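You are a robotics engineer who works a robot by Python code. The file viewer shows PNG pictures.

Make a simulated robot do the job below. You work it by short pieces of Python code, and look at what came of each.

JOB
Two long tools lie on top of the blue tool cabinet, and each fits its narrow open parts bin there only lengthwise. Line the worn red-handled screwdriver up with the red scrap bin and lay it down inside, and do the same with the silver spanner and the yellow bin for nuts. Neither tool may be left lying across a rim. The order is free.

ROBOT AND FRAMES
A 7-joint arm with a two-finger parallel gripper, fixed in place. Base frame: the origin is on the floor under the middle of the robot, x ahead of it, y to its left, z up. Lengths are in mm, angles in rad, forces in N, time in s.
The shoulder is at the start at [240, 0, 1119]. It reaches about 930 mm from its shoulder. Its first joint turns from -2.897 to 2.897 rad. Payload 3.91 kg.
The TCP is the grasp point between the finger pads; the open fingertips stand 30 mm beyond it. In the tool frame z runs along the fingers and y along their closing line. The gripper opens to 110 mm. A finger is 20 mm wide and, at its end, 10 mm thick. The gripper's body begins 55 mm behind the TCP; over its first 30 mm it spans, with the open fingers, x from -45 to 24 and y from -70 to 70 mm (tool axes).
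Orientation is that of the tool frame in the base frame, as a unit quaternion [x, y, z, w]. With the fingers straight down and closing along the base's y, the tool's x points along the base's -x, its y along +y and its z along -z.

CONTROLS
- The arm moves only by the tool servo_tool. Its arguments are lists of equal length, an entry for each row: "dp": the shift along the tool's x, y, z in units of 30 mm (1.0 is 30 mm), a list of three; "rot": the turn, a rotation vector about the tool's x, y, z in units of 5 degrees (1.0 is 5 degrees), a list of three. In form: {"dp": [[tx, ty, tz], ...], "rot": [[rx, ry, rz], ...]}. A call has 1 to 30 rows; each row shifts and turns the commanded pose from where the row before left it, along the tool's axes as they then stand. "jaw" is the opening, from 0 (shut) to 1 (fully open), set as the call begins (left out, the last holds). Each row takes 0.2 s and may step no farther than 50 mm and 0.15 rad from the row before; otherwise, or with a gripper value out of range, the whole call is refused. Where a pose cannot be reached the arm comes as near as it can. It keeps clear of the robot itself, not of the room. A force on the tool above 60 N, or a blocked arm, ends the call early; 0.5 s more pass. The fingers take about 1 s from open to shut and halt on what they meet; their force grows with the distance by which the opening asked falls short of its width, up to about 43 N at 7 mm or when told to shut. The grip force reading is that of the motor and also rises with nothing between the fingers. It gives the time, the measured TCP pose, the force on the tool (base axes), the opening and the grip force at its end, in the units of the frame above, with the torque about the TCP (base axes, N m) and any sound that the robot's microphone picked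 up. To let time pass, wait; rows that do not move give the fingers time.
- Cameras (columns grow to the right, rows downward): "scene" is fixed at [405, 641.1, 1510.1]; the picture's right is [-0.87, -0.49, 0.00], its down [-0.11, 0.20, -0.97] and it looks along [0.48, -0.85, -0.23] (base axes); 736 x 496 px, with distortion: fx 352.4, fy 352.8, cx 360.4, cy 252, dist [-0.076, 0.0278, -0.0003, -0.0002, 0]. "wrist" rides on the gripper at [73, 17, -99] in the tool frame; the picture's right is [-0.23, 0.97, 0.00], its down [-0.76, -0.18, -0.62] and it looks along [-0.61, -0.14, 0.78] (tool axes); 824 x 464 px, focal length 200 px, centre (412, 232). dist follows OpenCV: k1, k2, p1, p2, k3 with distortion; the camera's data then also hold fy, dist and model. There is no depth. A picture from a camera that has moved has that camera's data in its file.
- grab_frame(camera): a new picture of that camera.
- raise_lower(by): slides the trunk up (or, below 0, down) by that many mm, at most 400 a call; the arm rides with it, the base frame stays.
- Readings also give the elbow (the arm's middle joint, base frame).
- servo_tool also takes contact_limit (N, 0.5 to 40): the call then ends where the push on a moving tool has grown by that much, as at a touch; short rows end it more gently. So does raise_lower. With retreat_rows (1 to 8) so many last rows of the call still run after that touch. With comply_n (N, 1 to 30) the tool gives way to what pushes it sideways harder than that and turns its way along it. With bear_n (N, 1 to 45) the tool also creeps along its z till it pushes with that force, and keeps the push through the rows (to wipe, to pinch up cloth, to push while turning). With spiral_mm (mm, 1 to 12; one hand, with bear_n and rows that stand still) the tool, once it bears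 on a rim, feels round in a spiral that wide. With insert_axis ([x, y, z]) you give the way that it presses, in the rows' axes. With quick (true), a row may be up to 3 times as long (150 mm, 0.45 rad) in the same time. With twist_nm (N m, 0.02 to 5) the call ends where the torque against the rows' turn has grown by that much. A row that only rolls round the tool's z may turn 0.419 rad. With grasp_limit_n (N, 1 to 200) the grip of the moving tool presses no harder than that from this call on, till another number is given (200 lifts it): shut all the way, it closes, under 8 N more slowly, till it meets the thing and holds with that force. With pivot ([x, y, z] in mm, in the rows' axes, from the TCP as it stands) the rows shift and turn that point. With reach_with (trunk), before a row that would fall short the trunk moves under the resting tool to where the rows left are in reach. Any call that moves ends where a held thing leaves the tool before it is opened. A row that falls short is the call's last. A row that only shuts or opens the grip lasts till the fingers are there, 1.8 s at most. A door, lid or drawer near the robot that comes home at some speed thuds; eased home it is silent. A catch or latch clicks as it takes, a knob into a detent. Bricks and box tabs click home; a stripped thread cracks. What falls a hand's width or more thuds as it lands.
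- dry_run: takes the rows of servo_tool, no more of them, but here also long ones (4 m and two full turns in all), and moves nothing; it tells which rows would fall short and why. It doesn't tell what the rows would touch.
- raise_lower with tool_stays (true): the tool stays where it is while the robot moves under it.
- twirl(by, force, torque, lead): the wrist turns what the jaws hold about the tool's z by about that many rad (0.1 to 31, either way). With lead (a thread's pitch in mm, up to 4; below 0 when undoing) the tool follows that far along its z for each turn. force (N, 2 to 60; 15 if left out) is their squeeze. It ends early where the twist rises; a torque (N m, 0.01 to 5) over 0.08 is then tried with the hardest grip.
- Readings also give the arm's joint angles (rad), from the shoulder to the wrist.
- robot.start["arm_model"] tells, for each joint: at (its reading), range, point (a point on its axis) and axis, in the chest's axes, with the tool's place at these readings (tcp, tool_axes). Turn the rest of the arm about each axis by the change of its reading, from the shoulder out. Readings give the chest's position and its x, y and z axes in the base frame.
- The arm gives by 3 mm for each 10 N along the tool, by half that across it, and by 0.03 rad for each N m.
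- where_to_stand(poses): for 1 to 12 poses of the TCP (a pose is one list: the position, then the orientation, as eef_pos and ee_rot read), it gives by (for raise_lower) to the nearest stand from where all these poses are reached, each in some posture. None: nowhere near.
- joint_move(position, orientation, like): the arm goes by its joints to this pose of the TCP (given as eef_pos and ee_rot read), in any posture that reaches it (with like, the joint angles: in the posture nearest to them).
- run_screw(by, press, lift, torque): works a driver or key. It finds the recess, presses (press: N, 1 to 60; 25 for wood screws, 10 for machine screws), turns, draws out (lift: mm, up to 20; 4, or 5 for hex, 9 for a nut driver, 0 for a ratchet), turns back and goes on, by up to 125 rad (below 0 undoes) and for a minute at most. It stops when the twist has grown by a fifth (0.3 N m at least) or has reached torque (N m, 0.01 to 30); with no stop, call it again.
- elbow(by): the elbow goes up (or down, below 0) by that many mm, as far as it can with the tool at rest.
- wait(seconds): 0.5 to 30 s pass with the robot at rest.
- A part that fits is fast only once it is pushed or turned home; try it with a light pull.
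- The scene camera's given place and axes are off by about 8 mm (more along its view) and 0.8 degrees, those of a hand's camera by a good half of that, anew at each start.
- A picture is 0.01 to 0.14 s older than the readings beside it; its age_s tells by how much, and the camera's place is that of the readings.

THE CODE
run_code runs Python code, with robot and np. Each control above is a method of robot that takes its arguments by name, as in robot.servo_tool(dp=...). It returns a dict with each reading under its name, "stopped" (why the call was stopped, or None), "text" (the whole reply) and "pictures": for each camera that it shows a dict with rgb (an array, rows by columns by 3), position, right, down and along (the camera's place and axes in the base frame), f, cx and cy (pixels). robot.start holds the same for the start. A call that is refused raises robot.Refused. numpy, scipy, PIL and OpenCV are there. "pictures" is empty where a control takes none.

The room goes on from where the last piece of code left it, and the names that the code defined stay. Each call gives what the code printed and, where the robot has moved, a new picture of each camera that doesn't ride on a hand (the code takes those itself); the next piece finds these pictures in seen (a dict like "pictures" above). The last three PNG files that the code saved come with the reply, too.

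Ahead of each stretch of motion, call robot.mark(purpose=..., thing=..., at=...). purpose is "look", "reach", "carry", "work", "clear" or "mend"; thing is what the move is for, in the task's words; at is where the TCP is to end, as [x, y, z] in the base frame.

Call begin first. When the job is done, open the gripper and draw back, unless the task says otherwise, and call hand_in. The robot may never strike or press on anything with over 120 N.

Request:
begin()

```text
The code runs in /workdir/runs/start0.
clock: 0.0
eef_pos: [347.6, -427.9, 1174.1]
ee_rot: [0.0, 1.0, 0.001, 0.0]
wrist_force: [-0.5, 0.0, 0.2]
torque: [-0.05, -0.01, 0.0]
opening: 110.1
gripper_force: 0.1
joint angles: [0.382, 1.873, 1.124, 1.766, 1.162, 1.923, 0.85]
elbow: [546.2, -153.7, 1240.3]
trunk travel left (down, up): [-634.0, 48.0]
chest position: [140.0, 0.3, 1119.9]
chest axes: [[1.0, 0.0004, 0.0], [-0.0004, 1.0, 0.0], [0.0, 0.0, 1.0]]
at 0 s; pictures: scene
```

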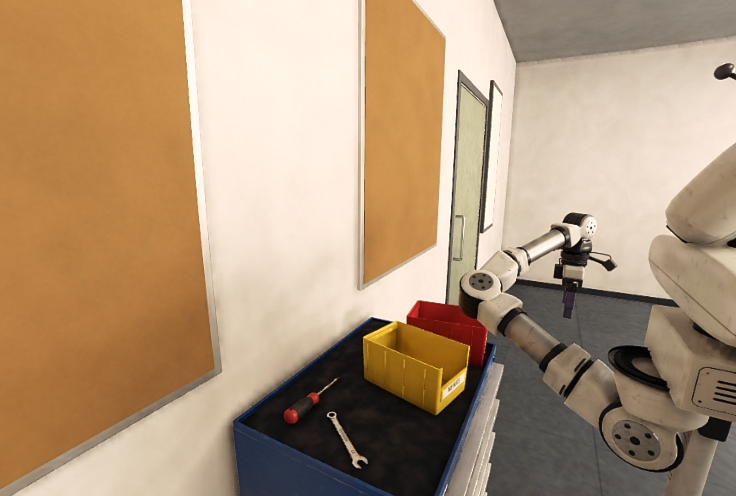

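```python
from PIL import Image
import cv2, json
s=robot.start
for k,v in s.items():
    if k!='pictures': print(k, v)
sc=s['pictures']['scene']
print({k:v for k,v in sc.items() if k!='rgb'})
Image.fromarray(sc['rgb']).crop((220,280,520,496)).resize((1500,1080),Image.LANCZOS).save('a.png')
r=robot.grab_frame(camera='wrist')
print(r.keys())
w=r['pictures']['wrist']
print({k:v for k,v in w.items() if k!='rgb'})
Image.fromarray(w['rgb']).save('w.png')
```

```text
stopped None
text clock: 0.0
eef_pos: [347.6, -427.9, 1174.1]
ee_rot: [0.0, 1.0, 0.001, 0.0]
wrist_force: [-0.5, 0.0, 0.2]
torque: [-0.05, -0.01, 0.0]
opening: 110.1
gripper_force: 0.1
joint angles: [0.382, 1.873, 1.124, 1.766, 1.162, 1.923, 0.85]
elbow: [546.2, -153.7, 1240.3]
trunk travel left (down, up): [-634.0, 48.0]
chest position: [140.0, 0.3, 1119.9]
chest axes: [[1.0, 0.0004, 0.0], [-0.0004, 1.0, 0.0], [0.0, 0.0, 1.0]]
clock 0.0
eef_pos [347.6, -427.9, 1174.1]
ee_rot [0.0, 1.0, 0.001, 0.0]
wrist_force [-0.5, 0.0, 0.2]
torque [-0.05, -0.01, 0.0]
opening 110.1
gripper_force 0.1
joint angles [0.382, 1.873, 1.124, 1.766, 1.162, 1.923, 0.85]
elbow [546.2, -153.7, 1240.3]
trunk travel left (down, up) [-634.0, 48.0]
chest position [140.0, 0.3, 1119.9]
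chest axes [[1.0, 0.0004, 0.0], [-0.0004, 1.0, 0.0], [0.0, 0.0, 1.0]]
arm_model {'at': [0.38205, 1.87291, 1.12469, 1.76662, 1.16291, 1.92388, 0.85032], 'range': [[-2.86234, 2.86234], [-1.15192, 2.16421], [-2.56563, 2.56563], [0.03491, 2.56563], [-2.86234, 2.86234], [-2.00713, 2.00713], [-3.00197, 3.00197]], 'point': [[100.0, 0.0, 100.0], [100.0, 0.0, 0.0], [195.7, -38.4, 32.1], [402.8, -156.0, 121.7], [359.0, -254.9, 174.7], [207.5, -427.5, 259.4], [207.5, -427.5, 189.4]], 'axis': [[0.0, 0.0, -1.0], [-0.3728, -0.9279, 0.0], [0.8859, -0.3559, 0.2976], [0.0883, -0.5004, -0.8613], [-0.6192, -0.7049, 0.3461], [0.7513, -0.66, -0.0002], [-0.0003, -0.0001, -1.0]], 'slides': [False, False, False, False, False, False, False], 'tcp': [207.4, -427.5, 54.4], 'tool_axes': [[-1.0, 0.0003, 0.0003], [0.0003, 1.0, -0.0001], [-0.0003, -0.0001, -1.0]]}
{'position': array([ 405. ,  641.1, 1510.1]), 'right': array([-0.8725, -0.4886,  0.    ]), 'down': array([-0.1129,  0.2016, -0.9729]), 'along': array([ 0.4754, -0.8489, -0.231 ]), 'f': 352.4, 'cx': 360.4, 'cy': 252.0, 'fy': 352.8, 'dist': array([-0.076 ,  0.0278, -0.0003, -0.0002,  0.    ]), 'model': 'radial', 'age_s': 0.041}
dict_keys(['stopped', 'text', 'taken', 'pictures'])
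{'position': array([ 275.1, -408.7, 1272.9]), 'right': array([2.280e-01, 9.737e-01, 4.000e-04]), 'down': array([ 0.7622, -0.1788,  0.6222]), 'along': array([ 0.6059, -0.1415, -0.7828]), 'f': 199.8, 'cx': 412.0, 'cy': 232.0, 'age_s': 0.031}
at 0 s; pictures: a.png, w.png
```

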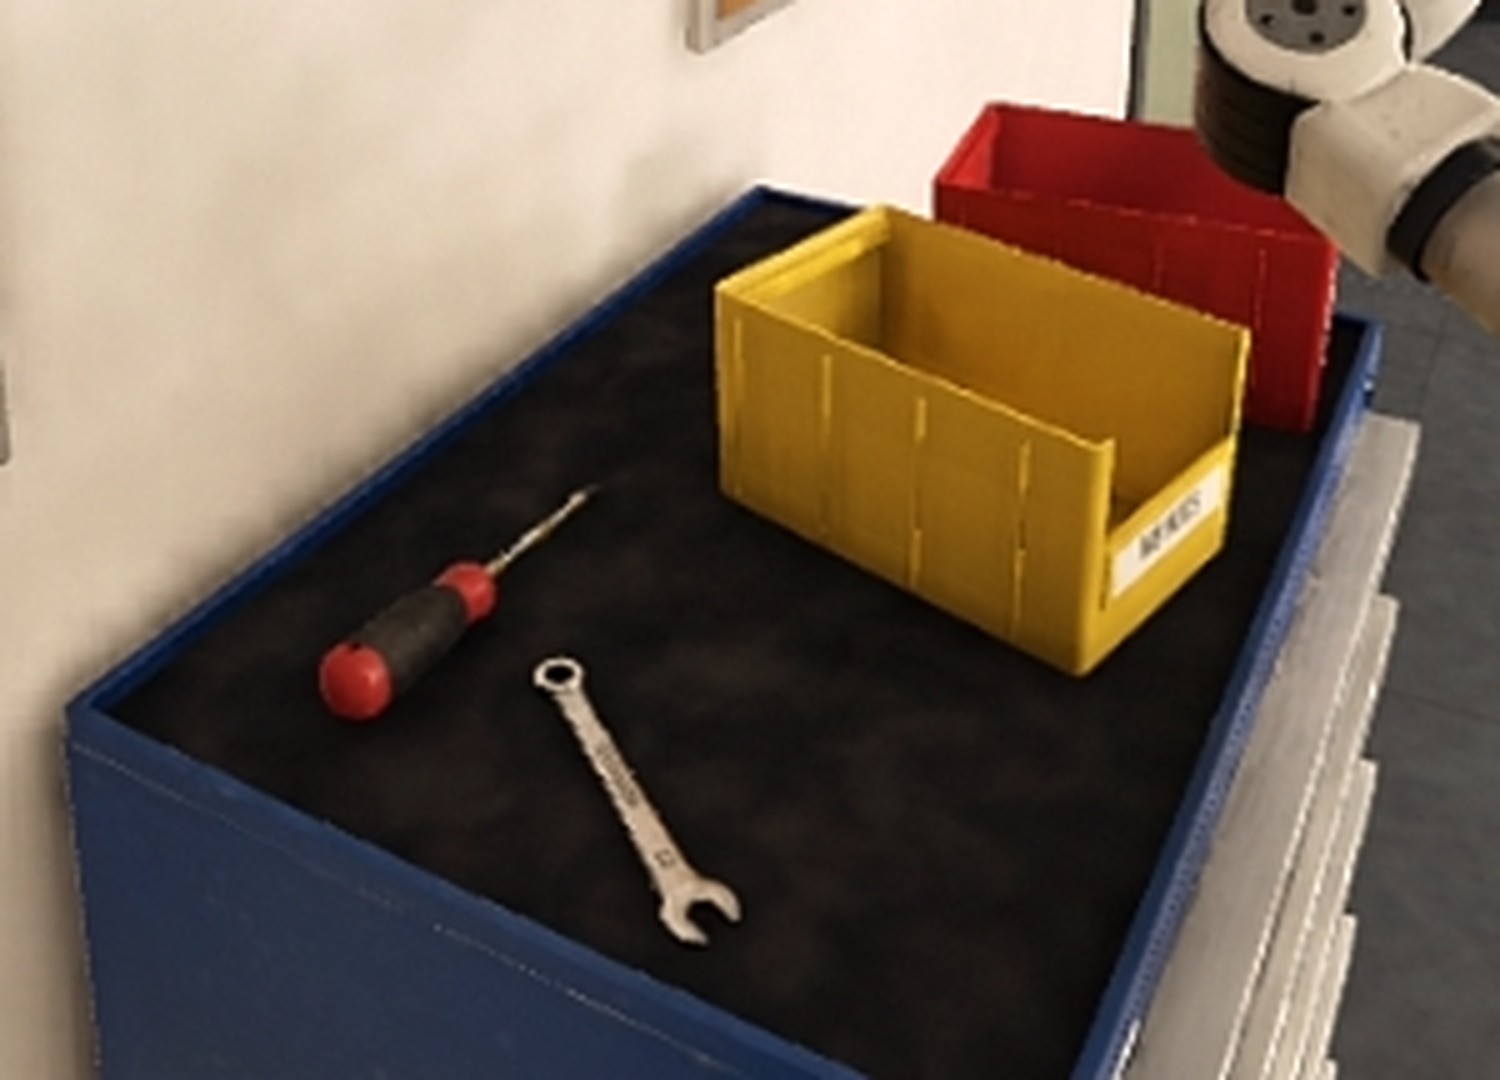

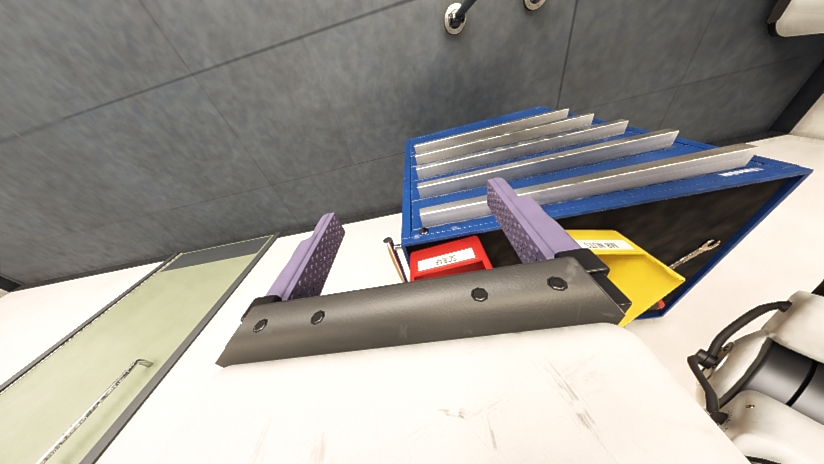

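```python
from scipy.spatial.transform import Rotation as R
def ray(c,u,v):
    if 'dist' in c:
        K=np.array([[c['f'],0,c['cx']],[0,c['fy'],c['cy']],[0,0,1]])
        x,y=cv2.undistortPoints(np.array([[[u,v]]],float),K,np.array(c['dist'])).ravel()
    else:
        x=(u-c['cx'])/c['f'];y=(v-c['cy'])/c['f']
    d=np.array(c['along'])+x*np.array(c['right'])+y*np.array(c['down'])
    return np.array(c['position'],float),d/np.linalg.norm(d)
def proj(c,P):
    P=np.atleast_2d(np.array(P,float))-c['position']
    Q=np.c_[P@c['right'],P@c['down'],P@c['along']]
    K=np.array([[c['f'],0,c['cx']],[0,c.get('fy',c['f']),c['cy']],[0,0,1]])
    return cv2.projectPoints(Q,np.zeros(3),np.zeros(3),K,np.array(c.get('dist',np.zeros(5)),float))[0].reshape(-1,2)
def onz(c,u,v,z):
    o,d=ray(c,u,v);return o+d*(z-o[2])/d[2]
def tri(obs):
    A=np.zeros((3,3));b=np.zeros(3);rs=[ray(*o) for o in obs]
    for o,d in rs:
        M=np.eye(3)-np.outer(d,d);A+=M;b+=M@o
    P=np.linalg.solve(A,b)
    return P.round(1),[round(float(np.linalg.norm(np.cross(P-o,d))),1) for o,d in rs]
def crop(c,box,sc,name,grid=20):
    im=Image.fromarray(c['rgb']).crop(box).resize(((box[2]-box[0])*sc,(box[3]-box[1])*sc),Image.BICUBIC)
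    a=np.array(im)
    for u in range((box[0]//grid+1)*grid,box[2],grid):
        x=int((u-box[0]+.5)*sc);cv2.line(a,(x,0),(x,10),(0,255,0),1);cv2.putText(a,str(u),(x-12,24),0,.45,(0,255,0),1)
    for v in range((box[1]//grid+1)*grid,box[3],grid):
        y=int((v-box[1]+.5)*sc);cv2.line(a,(0,y),(10,y),(0,255,0),1);cv2.putText(a,str(v),(12,y+4),0,.45,(0,255,0),1)
    Image.fromarray(a).save(name)
sc0=sc;w0=w
crop(w0,(390,130,824,340),4,'w.png')
print(tri([(sc0,234,421),(w0,663,316)]))
print(tri([(sc0,496,344),(w0,402,244)]))
print(tri([(sc0,360,461),(w0,710,245)]))
```

```text
(array([991.4, 190.9, 958.1]), [7.0, 7.0])
(array([ 531.5, -488.8,  958.6]), [10.6, 10.6])
(array([690. , 143.3, 953.9]), [8.5, 8.5])
at 0 s; pictures: w.png
```

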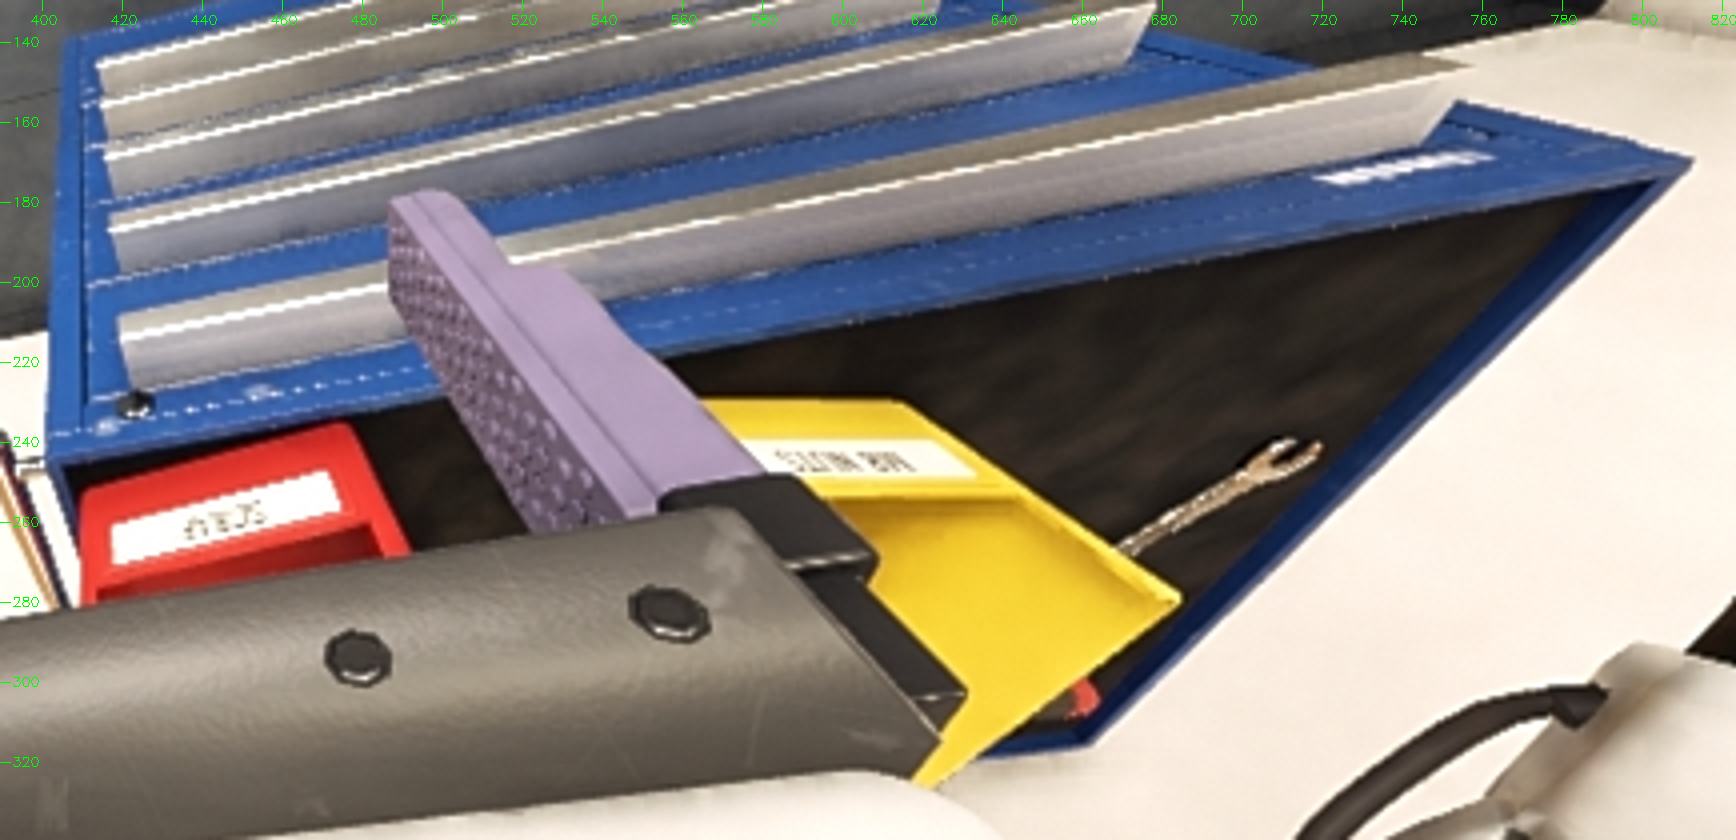

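```python
def A(x,y): return (220+x/5-.5,280+y/5-.5)
pts={'sd butt':(345,695),'sd neck':(485,578),'sd tip':(597,487),'ring':(558,675),'jaw':(703,915),'ybot back-left':(722,492),'ybot front-left':(1083,675),'ybot front-right':(1225,550),'red bot front-left':(1312,430)}
for k,p in pts.items(): print(k,onz(sc0,*A(*p),950).round())
print(tri([(sc0,*A(1083,675)),(w0,616,230)]))
print(tri([(sc0,*A(1103,443)),(w0,684,279)]))
print(tri([(sc0,*A(1312,430)),(w0,478,236)]))
for k,p in {'y bl':(717,287),'y br':(882,206),'y fl':(1103,443),'y fr':(1248,328),'r bl':(935,180),'r br':(990,103),'r fl':(1336,240)}.items():
    print(k,onz(sc0,*A(*p),1075).round())
print(onz(w0,812,169,960),onz(w0,402,244,960),onz(w0,663,316,960))
print(proj(sc0,[[347.6,-427.9+60,1144],[347.6,-427.9-60,1144]]))
crop(sc0,(520,200,640,330),8,'a.png')
```

```text
sd butt [888. 120. 950.]
sd neck [884.  16. 950.]
sd tip [878. -81. 950.]
ring [810.  59. 950.]
jaw [681. 150. 950.]
ybot back-left [ 815. -111.  950.]
ybot front-left [593. -60. 950.]
ybot front-right [ 558. -190.  950.]
red bot front-left [ 540. -332.  950.]
(array([600.8, -64.9, 952.7]), [8.5, 8.5])
(array([ 597.7,  -65.4, 1077.6]), [7.4, 7.4])
(array([ 548. , -335. ,  956.2]), [10.4, 10.4])
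y bl [ 817. -109. 1075.]
y br [ 782. -246. 1075.]
y fl [ 592.  -59. 1075.]
y fr [ 558. -199. 1075.]
r bl [ 769. -297. 1075.]
r br [ 785. -435. 1075.]
r fl [ 537. -326. 1075.]
[538.04631819 187.62363554 960.        ] [ 543.84930736 -493.05741062  960.        ] [1003.86382663  196.14136045  960.        ]
[[564.4822881  311.87745985]
 [564.01517864 297.71969553]]
at 0 s; pictures: a.png
```

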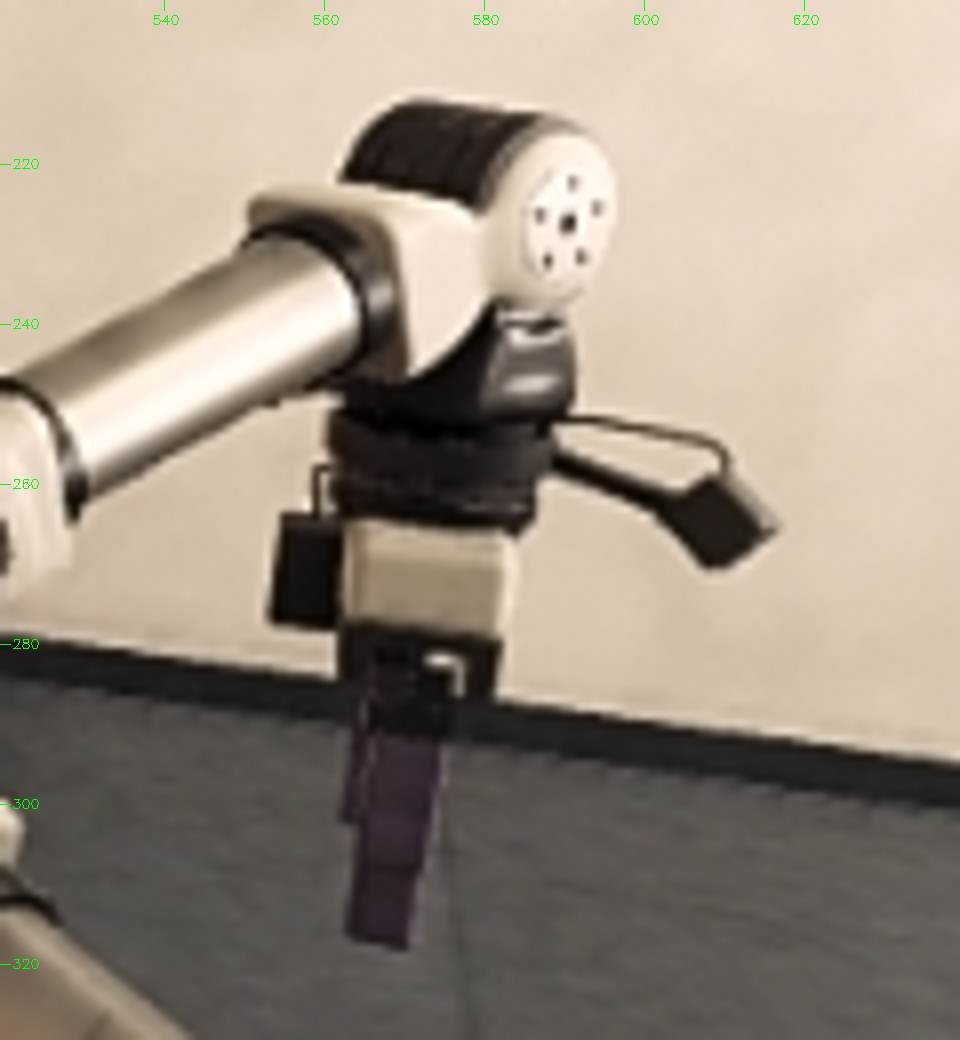

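```python
def pose(r): return np.array(r['eef_pos'],float),R.from_quat(r['ee_rot'])
p0,R0=pose(s)
def tool_ray(u,v):
    o,d=ray(w0,u,v);return R0.inv().apply(o-p0),R0.inv().apply(d)
def tx(u,v,x):
    o,d=tool_ray(u,v);return (o+d*(x-o[0])/d[0]).round(1)
for u,v in [(217,365),(624,314),(574,256),(243,322),(608,323),(650,350),(730,440),(100,460)]:
    print((u,v),tx(u,v,24),tx(u,v,20))
for u,v in [(487,180),(501,177),(323,214),(333,212),(516,196),(580,248),(556,253),(283,300),(268,296)]:
    print((u,v),tx(u,v,10))
crop(w0,(80,160,480,464),4,'a.png');crop(w0,(424,160,824,464),4,'w.png')
```

```text
(217, 365) [ 24.  -46.6 -78.8] [ 20.  -52.  -77.2]
(624, 314) [ 24.   53.5 -76.7] [ 20.   56.4 -74.8]
(574, 256) [ 24.   53.8 -59.8] [ 20.   56.6 -56.6]
(243, 322) [ 24.  -47.7 -66.7] [ 20.  -53.2 -64. ]
(608, 323) [ 24.   49.5 -78.1] [ 20.   52.  -76.4]
(650, 350) [ 24.   52.7 -83.5] [ 20.   55.5 -82.3]
(730, 440) [ 24.  53. -95.] [ 20.   55.8 -94.7]
(100, 460) [ 24.  -61.4 -95.7] [ 20.  -68.1 -95.5]
(487, 180) [10.  53.4 21. ]
(501, 177) [10.  62.  21.1]
(323, 214) [ 10.  -61.1  21.4]
(333, 212) [ 10.  -53.2  21.3]
(516, 196) [10.  61.5 -3.5]
(580, 248) [ 10.   67.5 -45.3]
(556, 253) [ 10.   59.1 -46. ]
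(283, 300) [ 10.  -53.  -49.2]
(268, 296) [ 10.  -62.8 -45.7]
at 0 s; pictures: a.png, w.png
```

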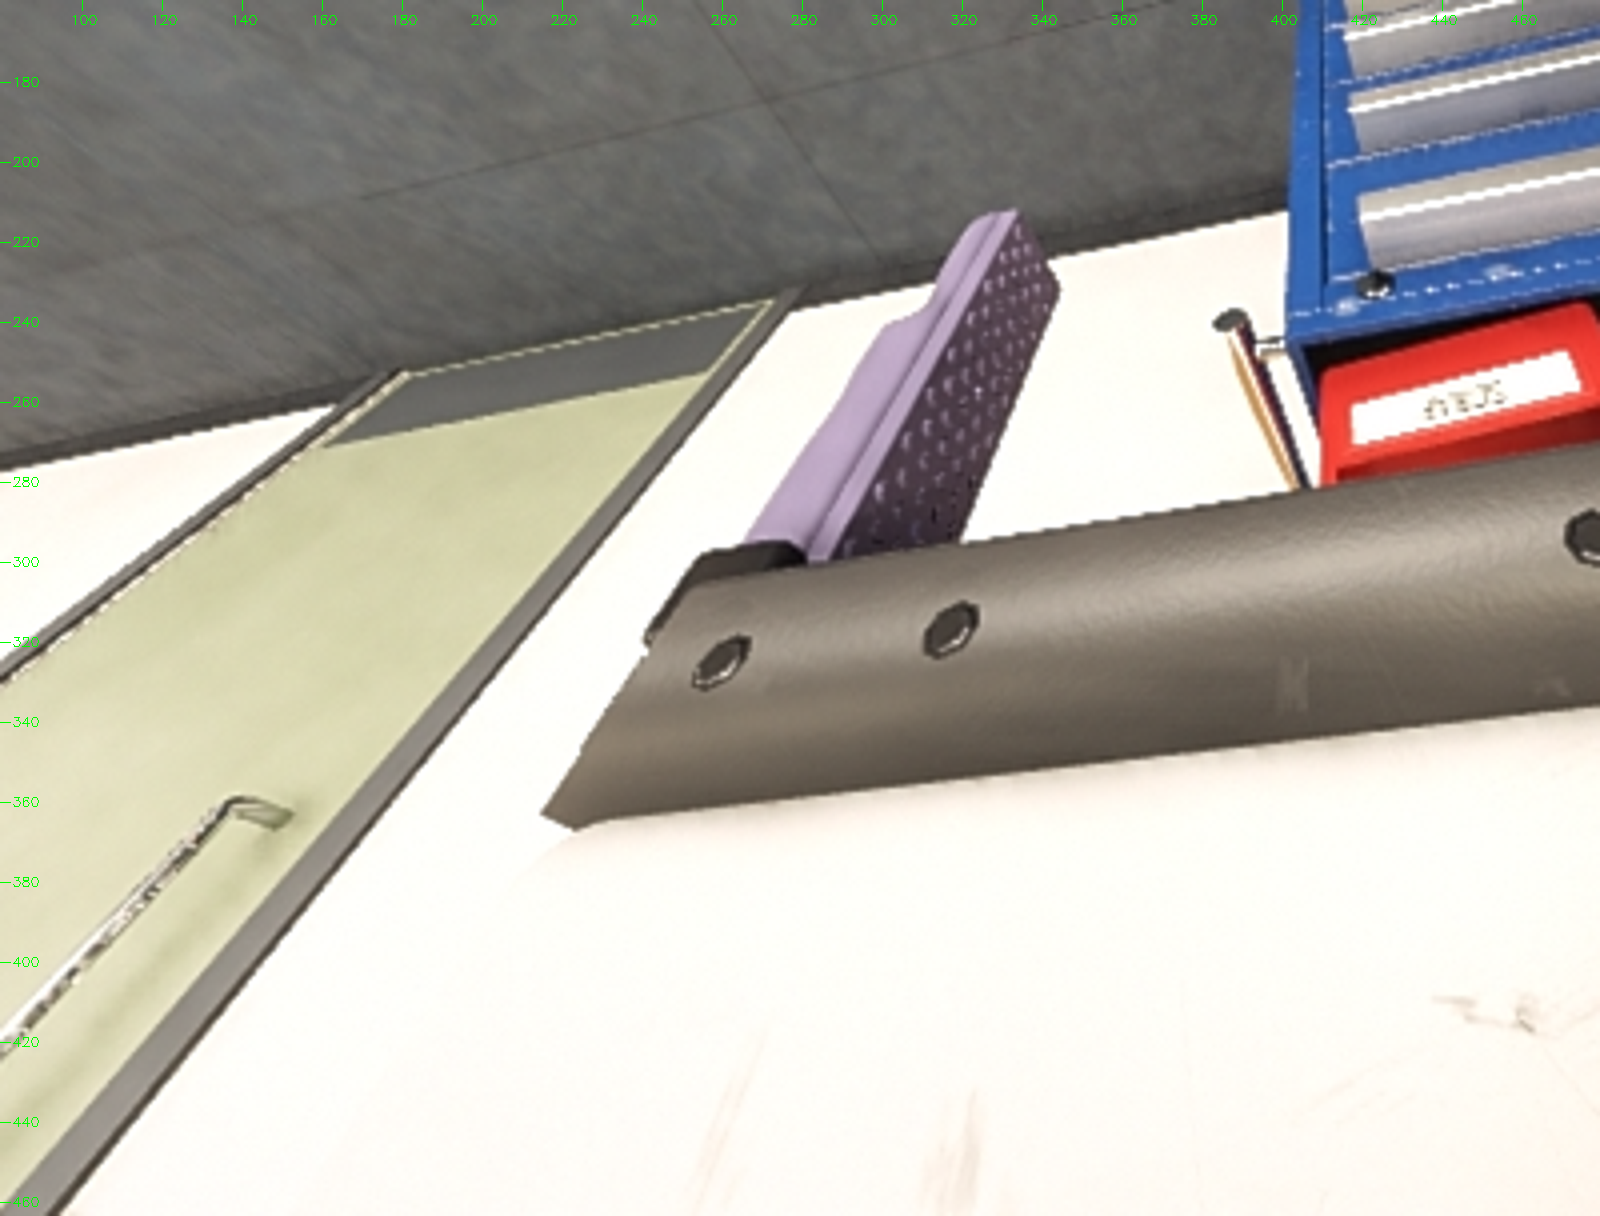

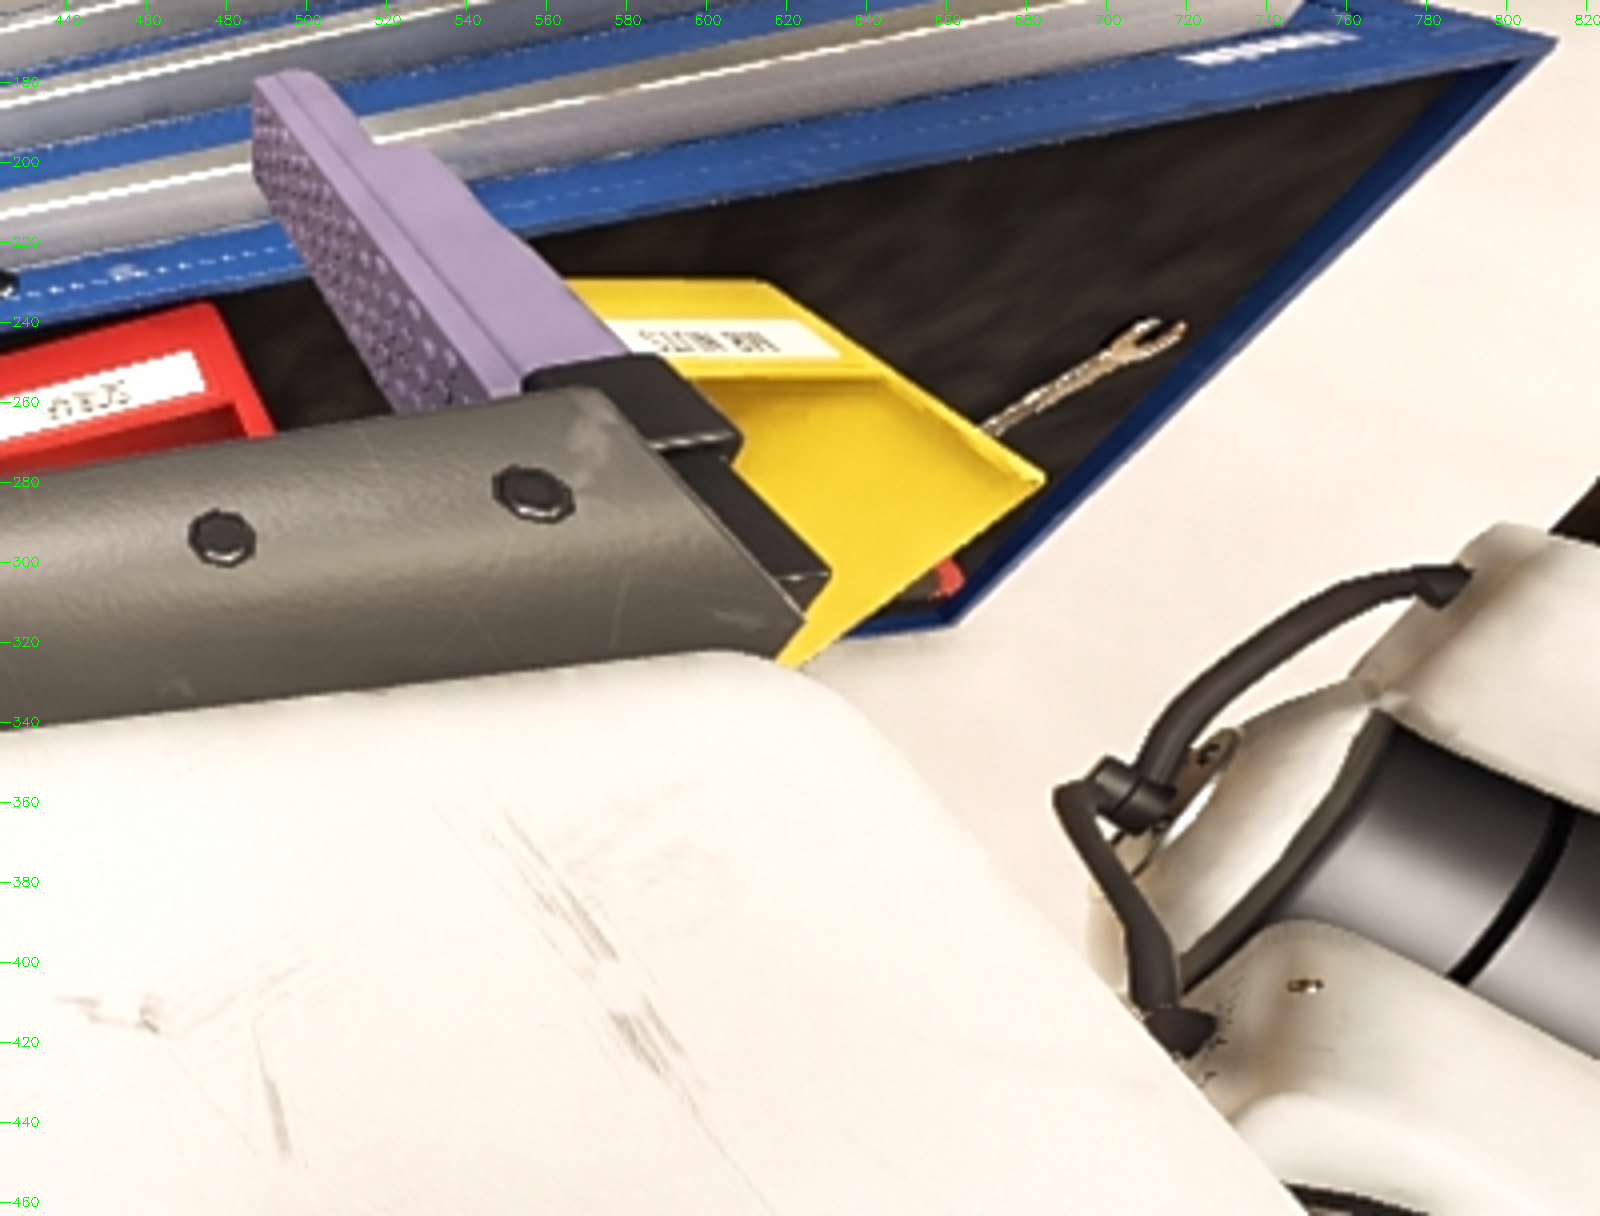

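```python
RD=R.from_quat([0,1,0,0])
def ori(deg): return R.from_euler('z',deg,degrees=True)*RD
def rows_from(p,Rr,poses):
    dp=[];rot=[]
    for q,Rq in poses:
        dp.append((Rr.inv().apply(np.array(q,float)-p)/30).tolist())
        rot.append(((Rr.inv()*Rq).as_rotvec()/np.radians(5)).tolist())
        p,Rr=np.array(q,float),Rq
    return dp,rot
for sd in (-93,87):
    P=[([690,30,1170],ori(-30)),([745,105,1060],ori(-35)),([745,105,982],ori(-35)),([740,90,1140],ori(-33)),([688,-153,1140],ori(-12)),([688,-153,986],ori(-12)),([688,-153,1140],ori(-12)),([860,30,1140],ori(sd)),([886,60,985],ori(sd)),([870,30,1140],ori(sd)),([640,-380,1140],ori(7)),([640,-380,988],ori(7))]
    dp,rot=rows_from(p0,R0,P)
    print(robot.dry_run(dp=dp,rot=rot))
```

```text
{'stopped': None, 'text': 'would fall short: row 2, 3, 4, 8, 9, 10, 11 (row 2: joint 6, 7 at its end (1 is at the shoulder); short by 25.0 mm and 0.017 rad; another posture of the arm reaches the last pose; with reach_with the robot looks for a place from which the rows are in reach)', 'would fall short': 'row 2, 3, 4, 8, 9, 10, 11 (row 2: joint 6, 7 at its end (1 is at the shoulder); short by 25.0 mm and 0.017 rad; another posture of the arm reaches the last pose; with reach_with the robot looks for a place from which the rows are in reach)', 'pictures': {}}
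{'stopped': None, 'text': 'would fall short: row 2, 3, 4 (row 2: joint 6, 7 at its end (1 is at the shoulder); short by 25.0 mm and 0.017 rad; another posture of the arm reaches the last pose; with reach_with the robot looks for a place from which the rows are in reach)', 'would fall short': 'row 2, 3, 4 (row 2: joint 6, 7 at its end (1 is at the shoulder); short by 25.0 mm and 0.017 rad; another posture of the arm reaches the last pose; with reach_with the robot looks for a place from which the rows are in reach)', 'pictures': {}}
at 0 s; pictures: scene
```

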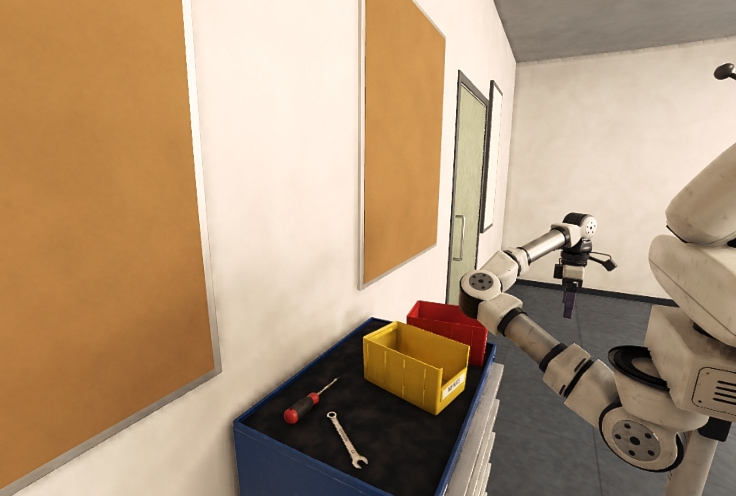

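```python
P=[([520,-200,1180],ori(70)),([690,30,1150],ori(130)),([745,105,1060],ori(145)),([745,105,982],ori(145)),([740,90,1140],ori(147)),([688,-153,1140],ori(168)),([688,-153,986],ori(168)),([688,-153,1140],ori(168)),([860,30,1140],ori(87)),([886,60,985],ori(87)),([870,30,1140],ori(87)),([690,-375,1140],ori(7)),([690,-375,988],ori(7))]
dp,rot=rows_from(p0,R0,P)
print(robot.dry_run(dp=dp,rot=rot)['text'])
from scipy.interpolate import CubicSpline, PchipInterpolator
def heading(Rr):
    f=-Rr.apply([1,0,0]);return np.degrees(np.arctan2(f[1],f[0]))
def path(W,vmax=38,wmax=7.5,ramp=3):
    # W: rows of x,y,z,heading; smooth curve with eased ends
    W=np.array(W,float)
    d=np.maximum(np.linalg.norm(np.diff(W[:,:3],axis=0),axis=1)/vmax,np.abs(np.diff(W[:,3]))/wmax)
    t=np.r_[0,np.cumsum(d)];f=PchipInterpolator(t,W)
    tt=np.linspace(0,t[-1],2000);Q=f(tt)
    ss=np.r_[0,np.cumsum(np.maximum(np.linalg.norm(np.diff(Q[:,:3],axis=0),axis=1)/vmax,np.abs(np.diff(Q[:,3]))/wmax))]
    n=1
    while True:
        i=np.arange(n);v=np.minimum(1,np.minimum(i+1,n-i)/(ramp+1))
        if v.sum()>=ss[-1]: break
        n+=1
    Q=f(np.interp(np.cumsum(v)/v.sum()*ss[-1],ss,tt))
    return [(q[:3],ori(q[3])) for q in Q]
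cur=s
def plan(W,**k):
    p,Rr=pose(cur);h=heading(Rr);h+=360*round((W[0][3]-h)/360)
    return rows_from(p,Rr,path([[*p,h]]+list(W),**k))
def show(r):
    print({k:r.get(k) for k in ['stopped','clock','eef_pos','wrist_force','torque','opening','gripper_force','joint angles','elbow']},'heading',round(heading(pose(r)[1]),2),'z axis',pose(r)[1].apply([0,0,1]).round(4))
dp,rot=plan([[520,-200,1178,65],[700,45,1150,132],[735,92,1120,143]])
print(len(dp),np.linalg.norm(dp,axis=1).max()*30,np.linalg.norm(rot,axis=1).max()*5)
print(robot.dry_run(dp=dp,rot=rot)['text'])
```

```text
every row is in reach
23 36.44742096385542 7.253419089540296
every row is in reach
at 0 s; pictures: scene
```

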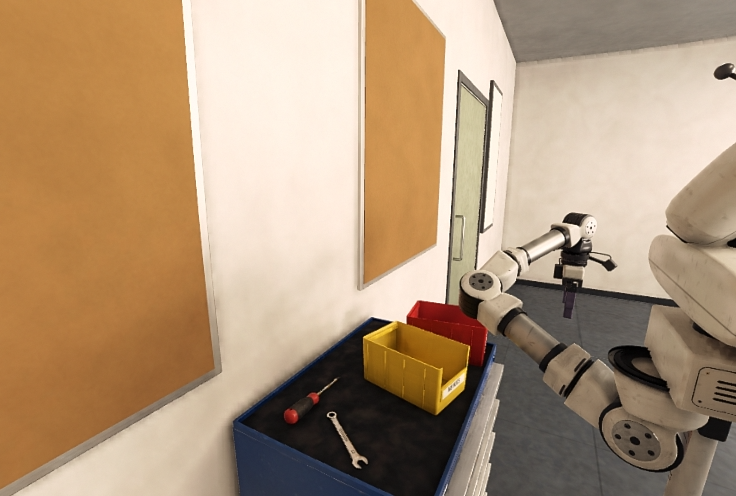

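```python
robot.mark(purpose='reach',thing='silver spanner',at=[735,92,1120])
cur=robot.servo_tool(dp=dp,rot=rot,jaw=0.42);show(cur)
print(cur['pictures'].keys())
def snap():
    return robot.grab_frame(camera='wrist')['pictures']['wrist'],robot.grab_frame(camera='scene')['pictures']['scene']
w1,sc1=snap();r1=cur
crop(w1,(0,0,824,464),2,'w.png',40)
```

```text
{'stopped': None, 'clock': 5.1, 'eef_pos': [735.5, 93.3, 1117.6], 'wrist_force': [0.2, -0.1, -0.1], 'torque': [0.0, 0.01, 0.01], 'opening': 46.3, 'gripper_force': 0.1, 'joint angles': [-1.056, 1.873, 1.321, 1.637, 1.246, 1.784, -0.007], 'elbow': [436.2, 280.8, 1234.4]} heading 142.91 z axis [ 0.0051 -0.0038 -1.    ]
dict_keys([])
at 5 s; pictures: scene, w.png
```

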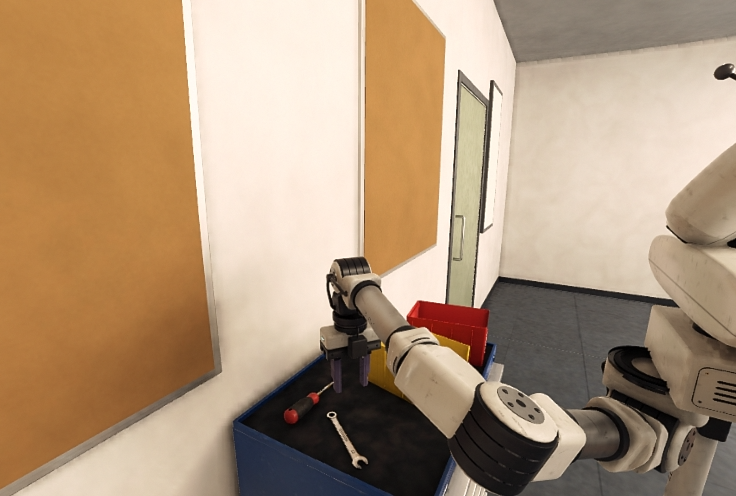

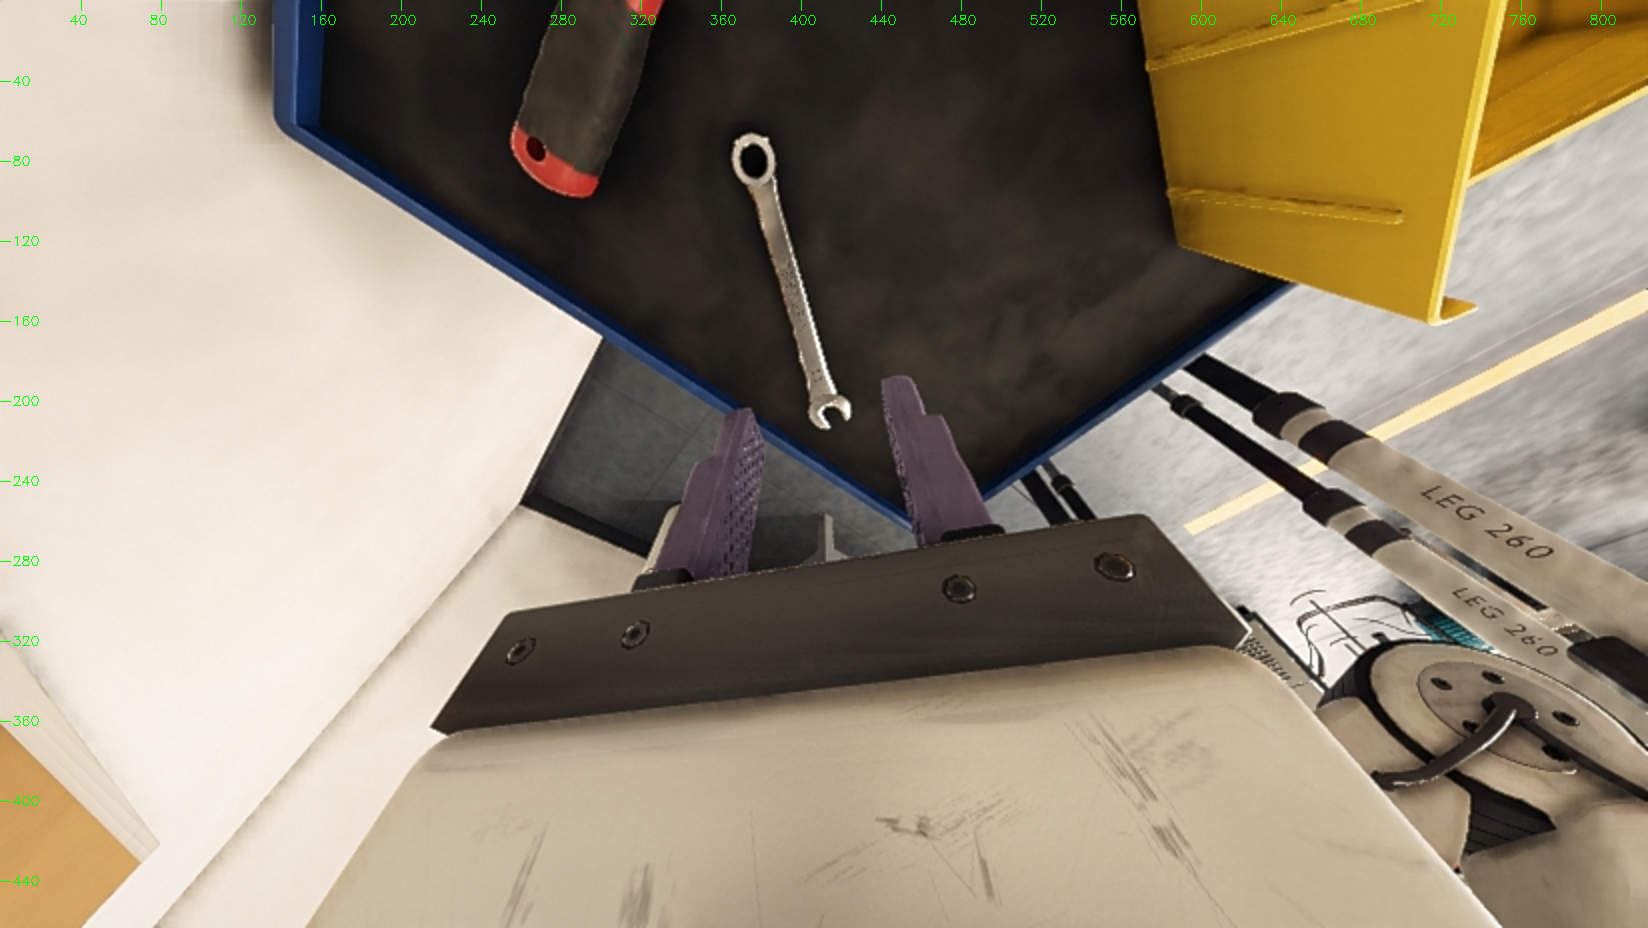

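```python
crop(w1,(320,50,500,250),6,'w.png',10)
crop(sc1,(270,290,510,480),6,'a.png',10)
crop(sc0,(350,290,510,425),9,'b.png',10)
print(tri([(sc0,*A(558,675)),(w1,376,79)]))
print(tri([(sc0,*A(1083,675)),(w1,589,122)]),tri([(w0,616,230),(w1,589,122)]))
print(tri([(sc0,*A(1103,443)),(w1,716,160)]),tri([(w0,684,279),(w1,716,160)]))
for z in (945,950,955): print(onz(w1,376,79,z),onz(w1,414,207,z))
```

```text
(array([809.2,  64. , 953.9]), [2.3, 2.3])
(array([593.9, -61.9, 948.5]), [0.1, 0.1]) (array([604.7, -62.2, 957.8]), [5.4, 5.4])
(array([ 591.6,  -60.7, 1075.1]), [0.9, 0.9]) (array([ 604.1,  -59.5, 1081.7]), [4.6, 4.6])
[812.146387    66.04624139 945.        ] [677.53371999 162.72237682 945.        ]
[811.63762021  65.52459543 950.        ] [679.502183   160.42163378 950.        ]
[811.12885343  65.00294947 955.        ] [681.47064601 158.12089074 955.        ]
at 5 s; pictures: w.png, a.png, b.png
```

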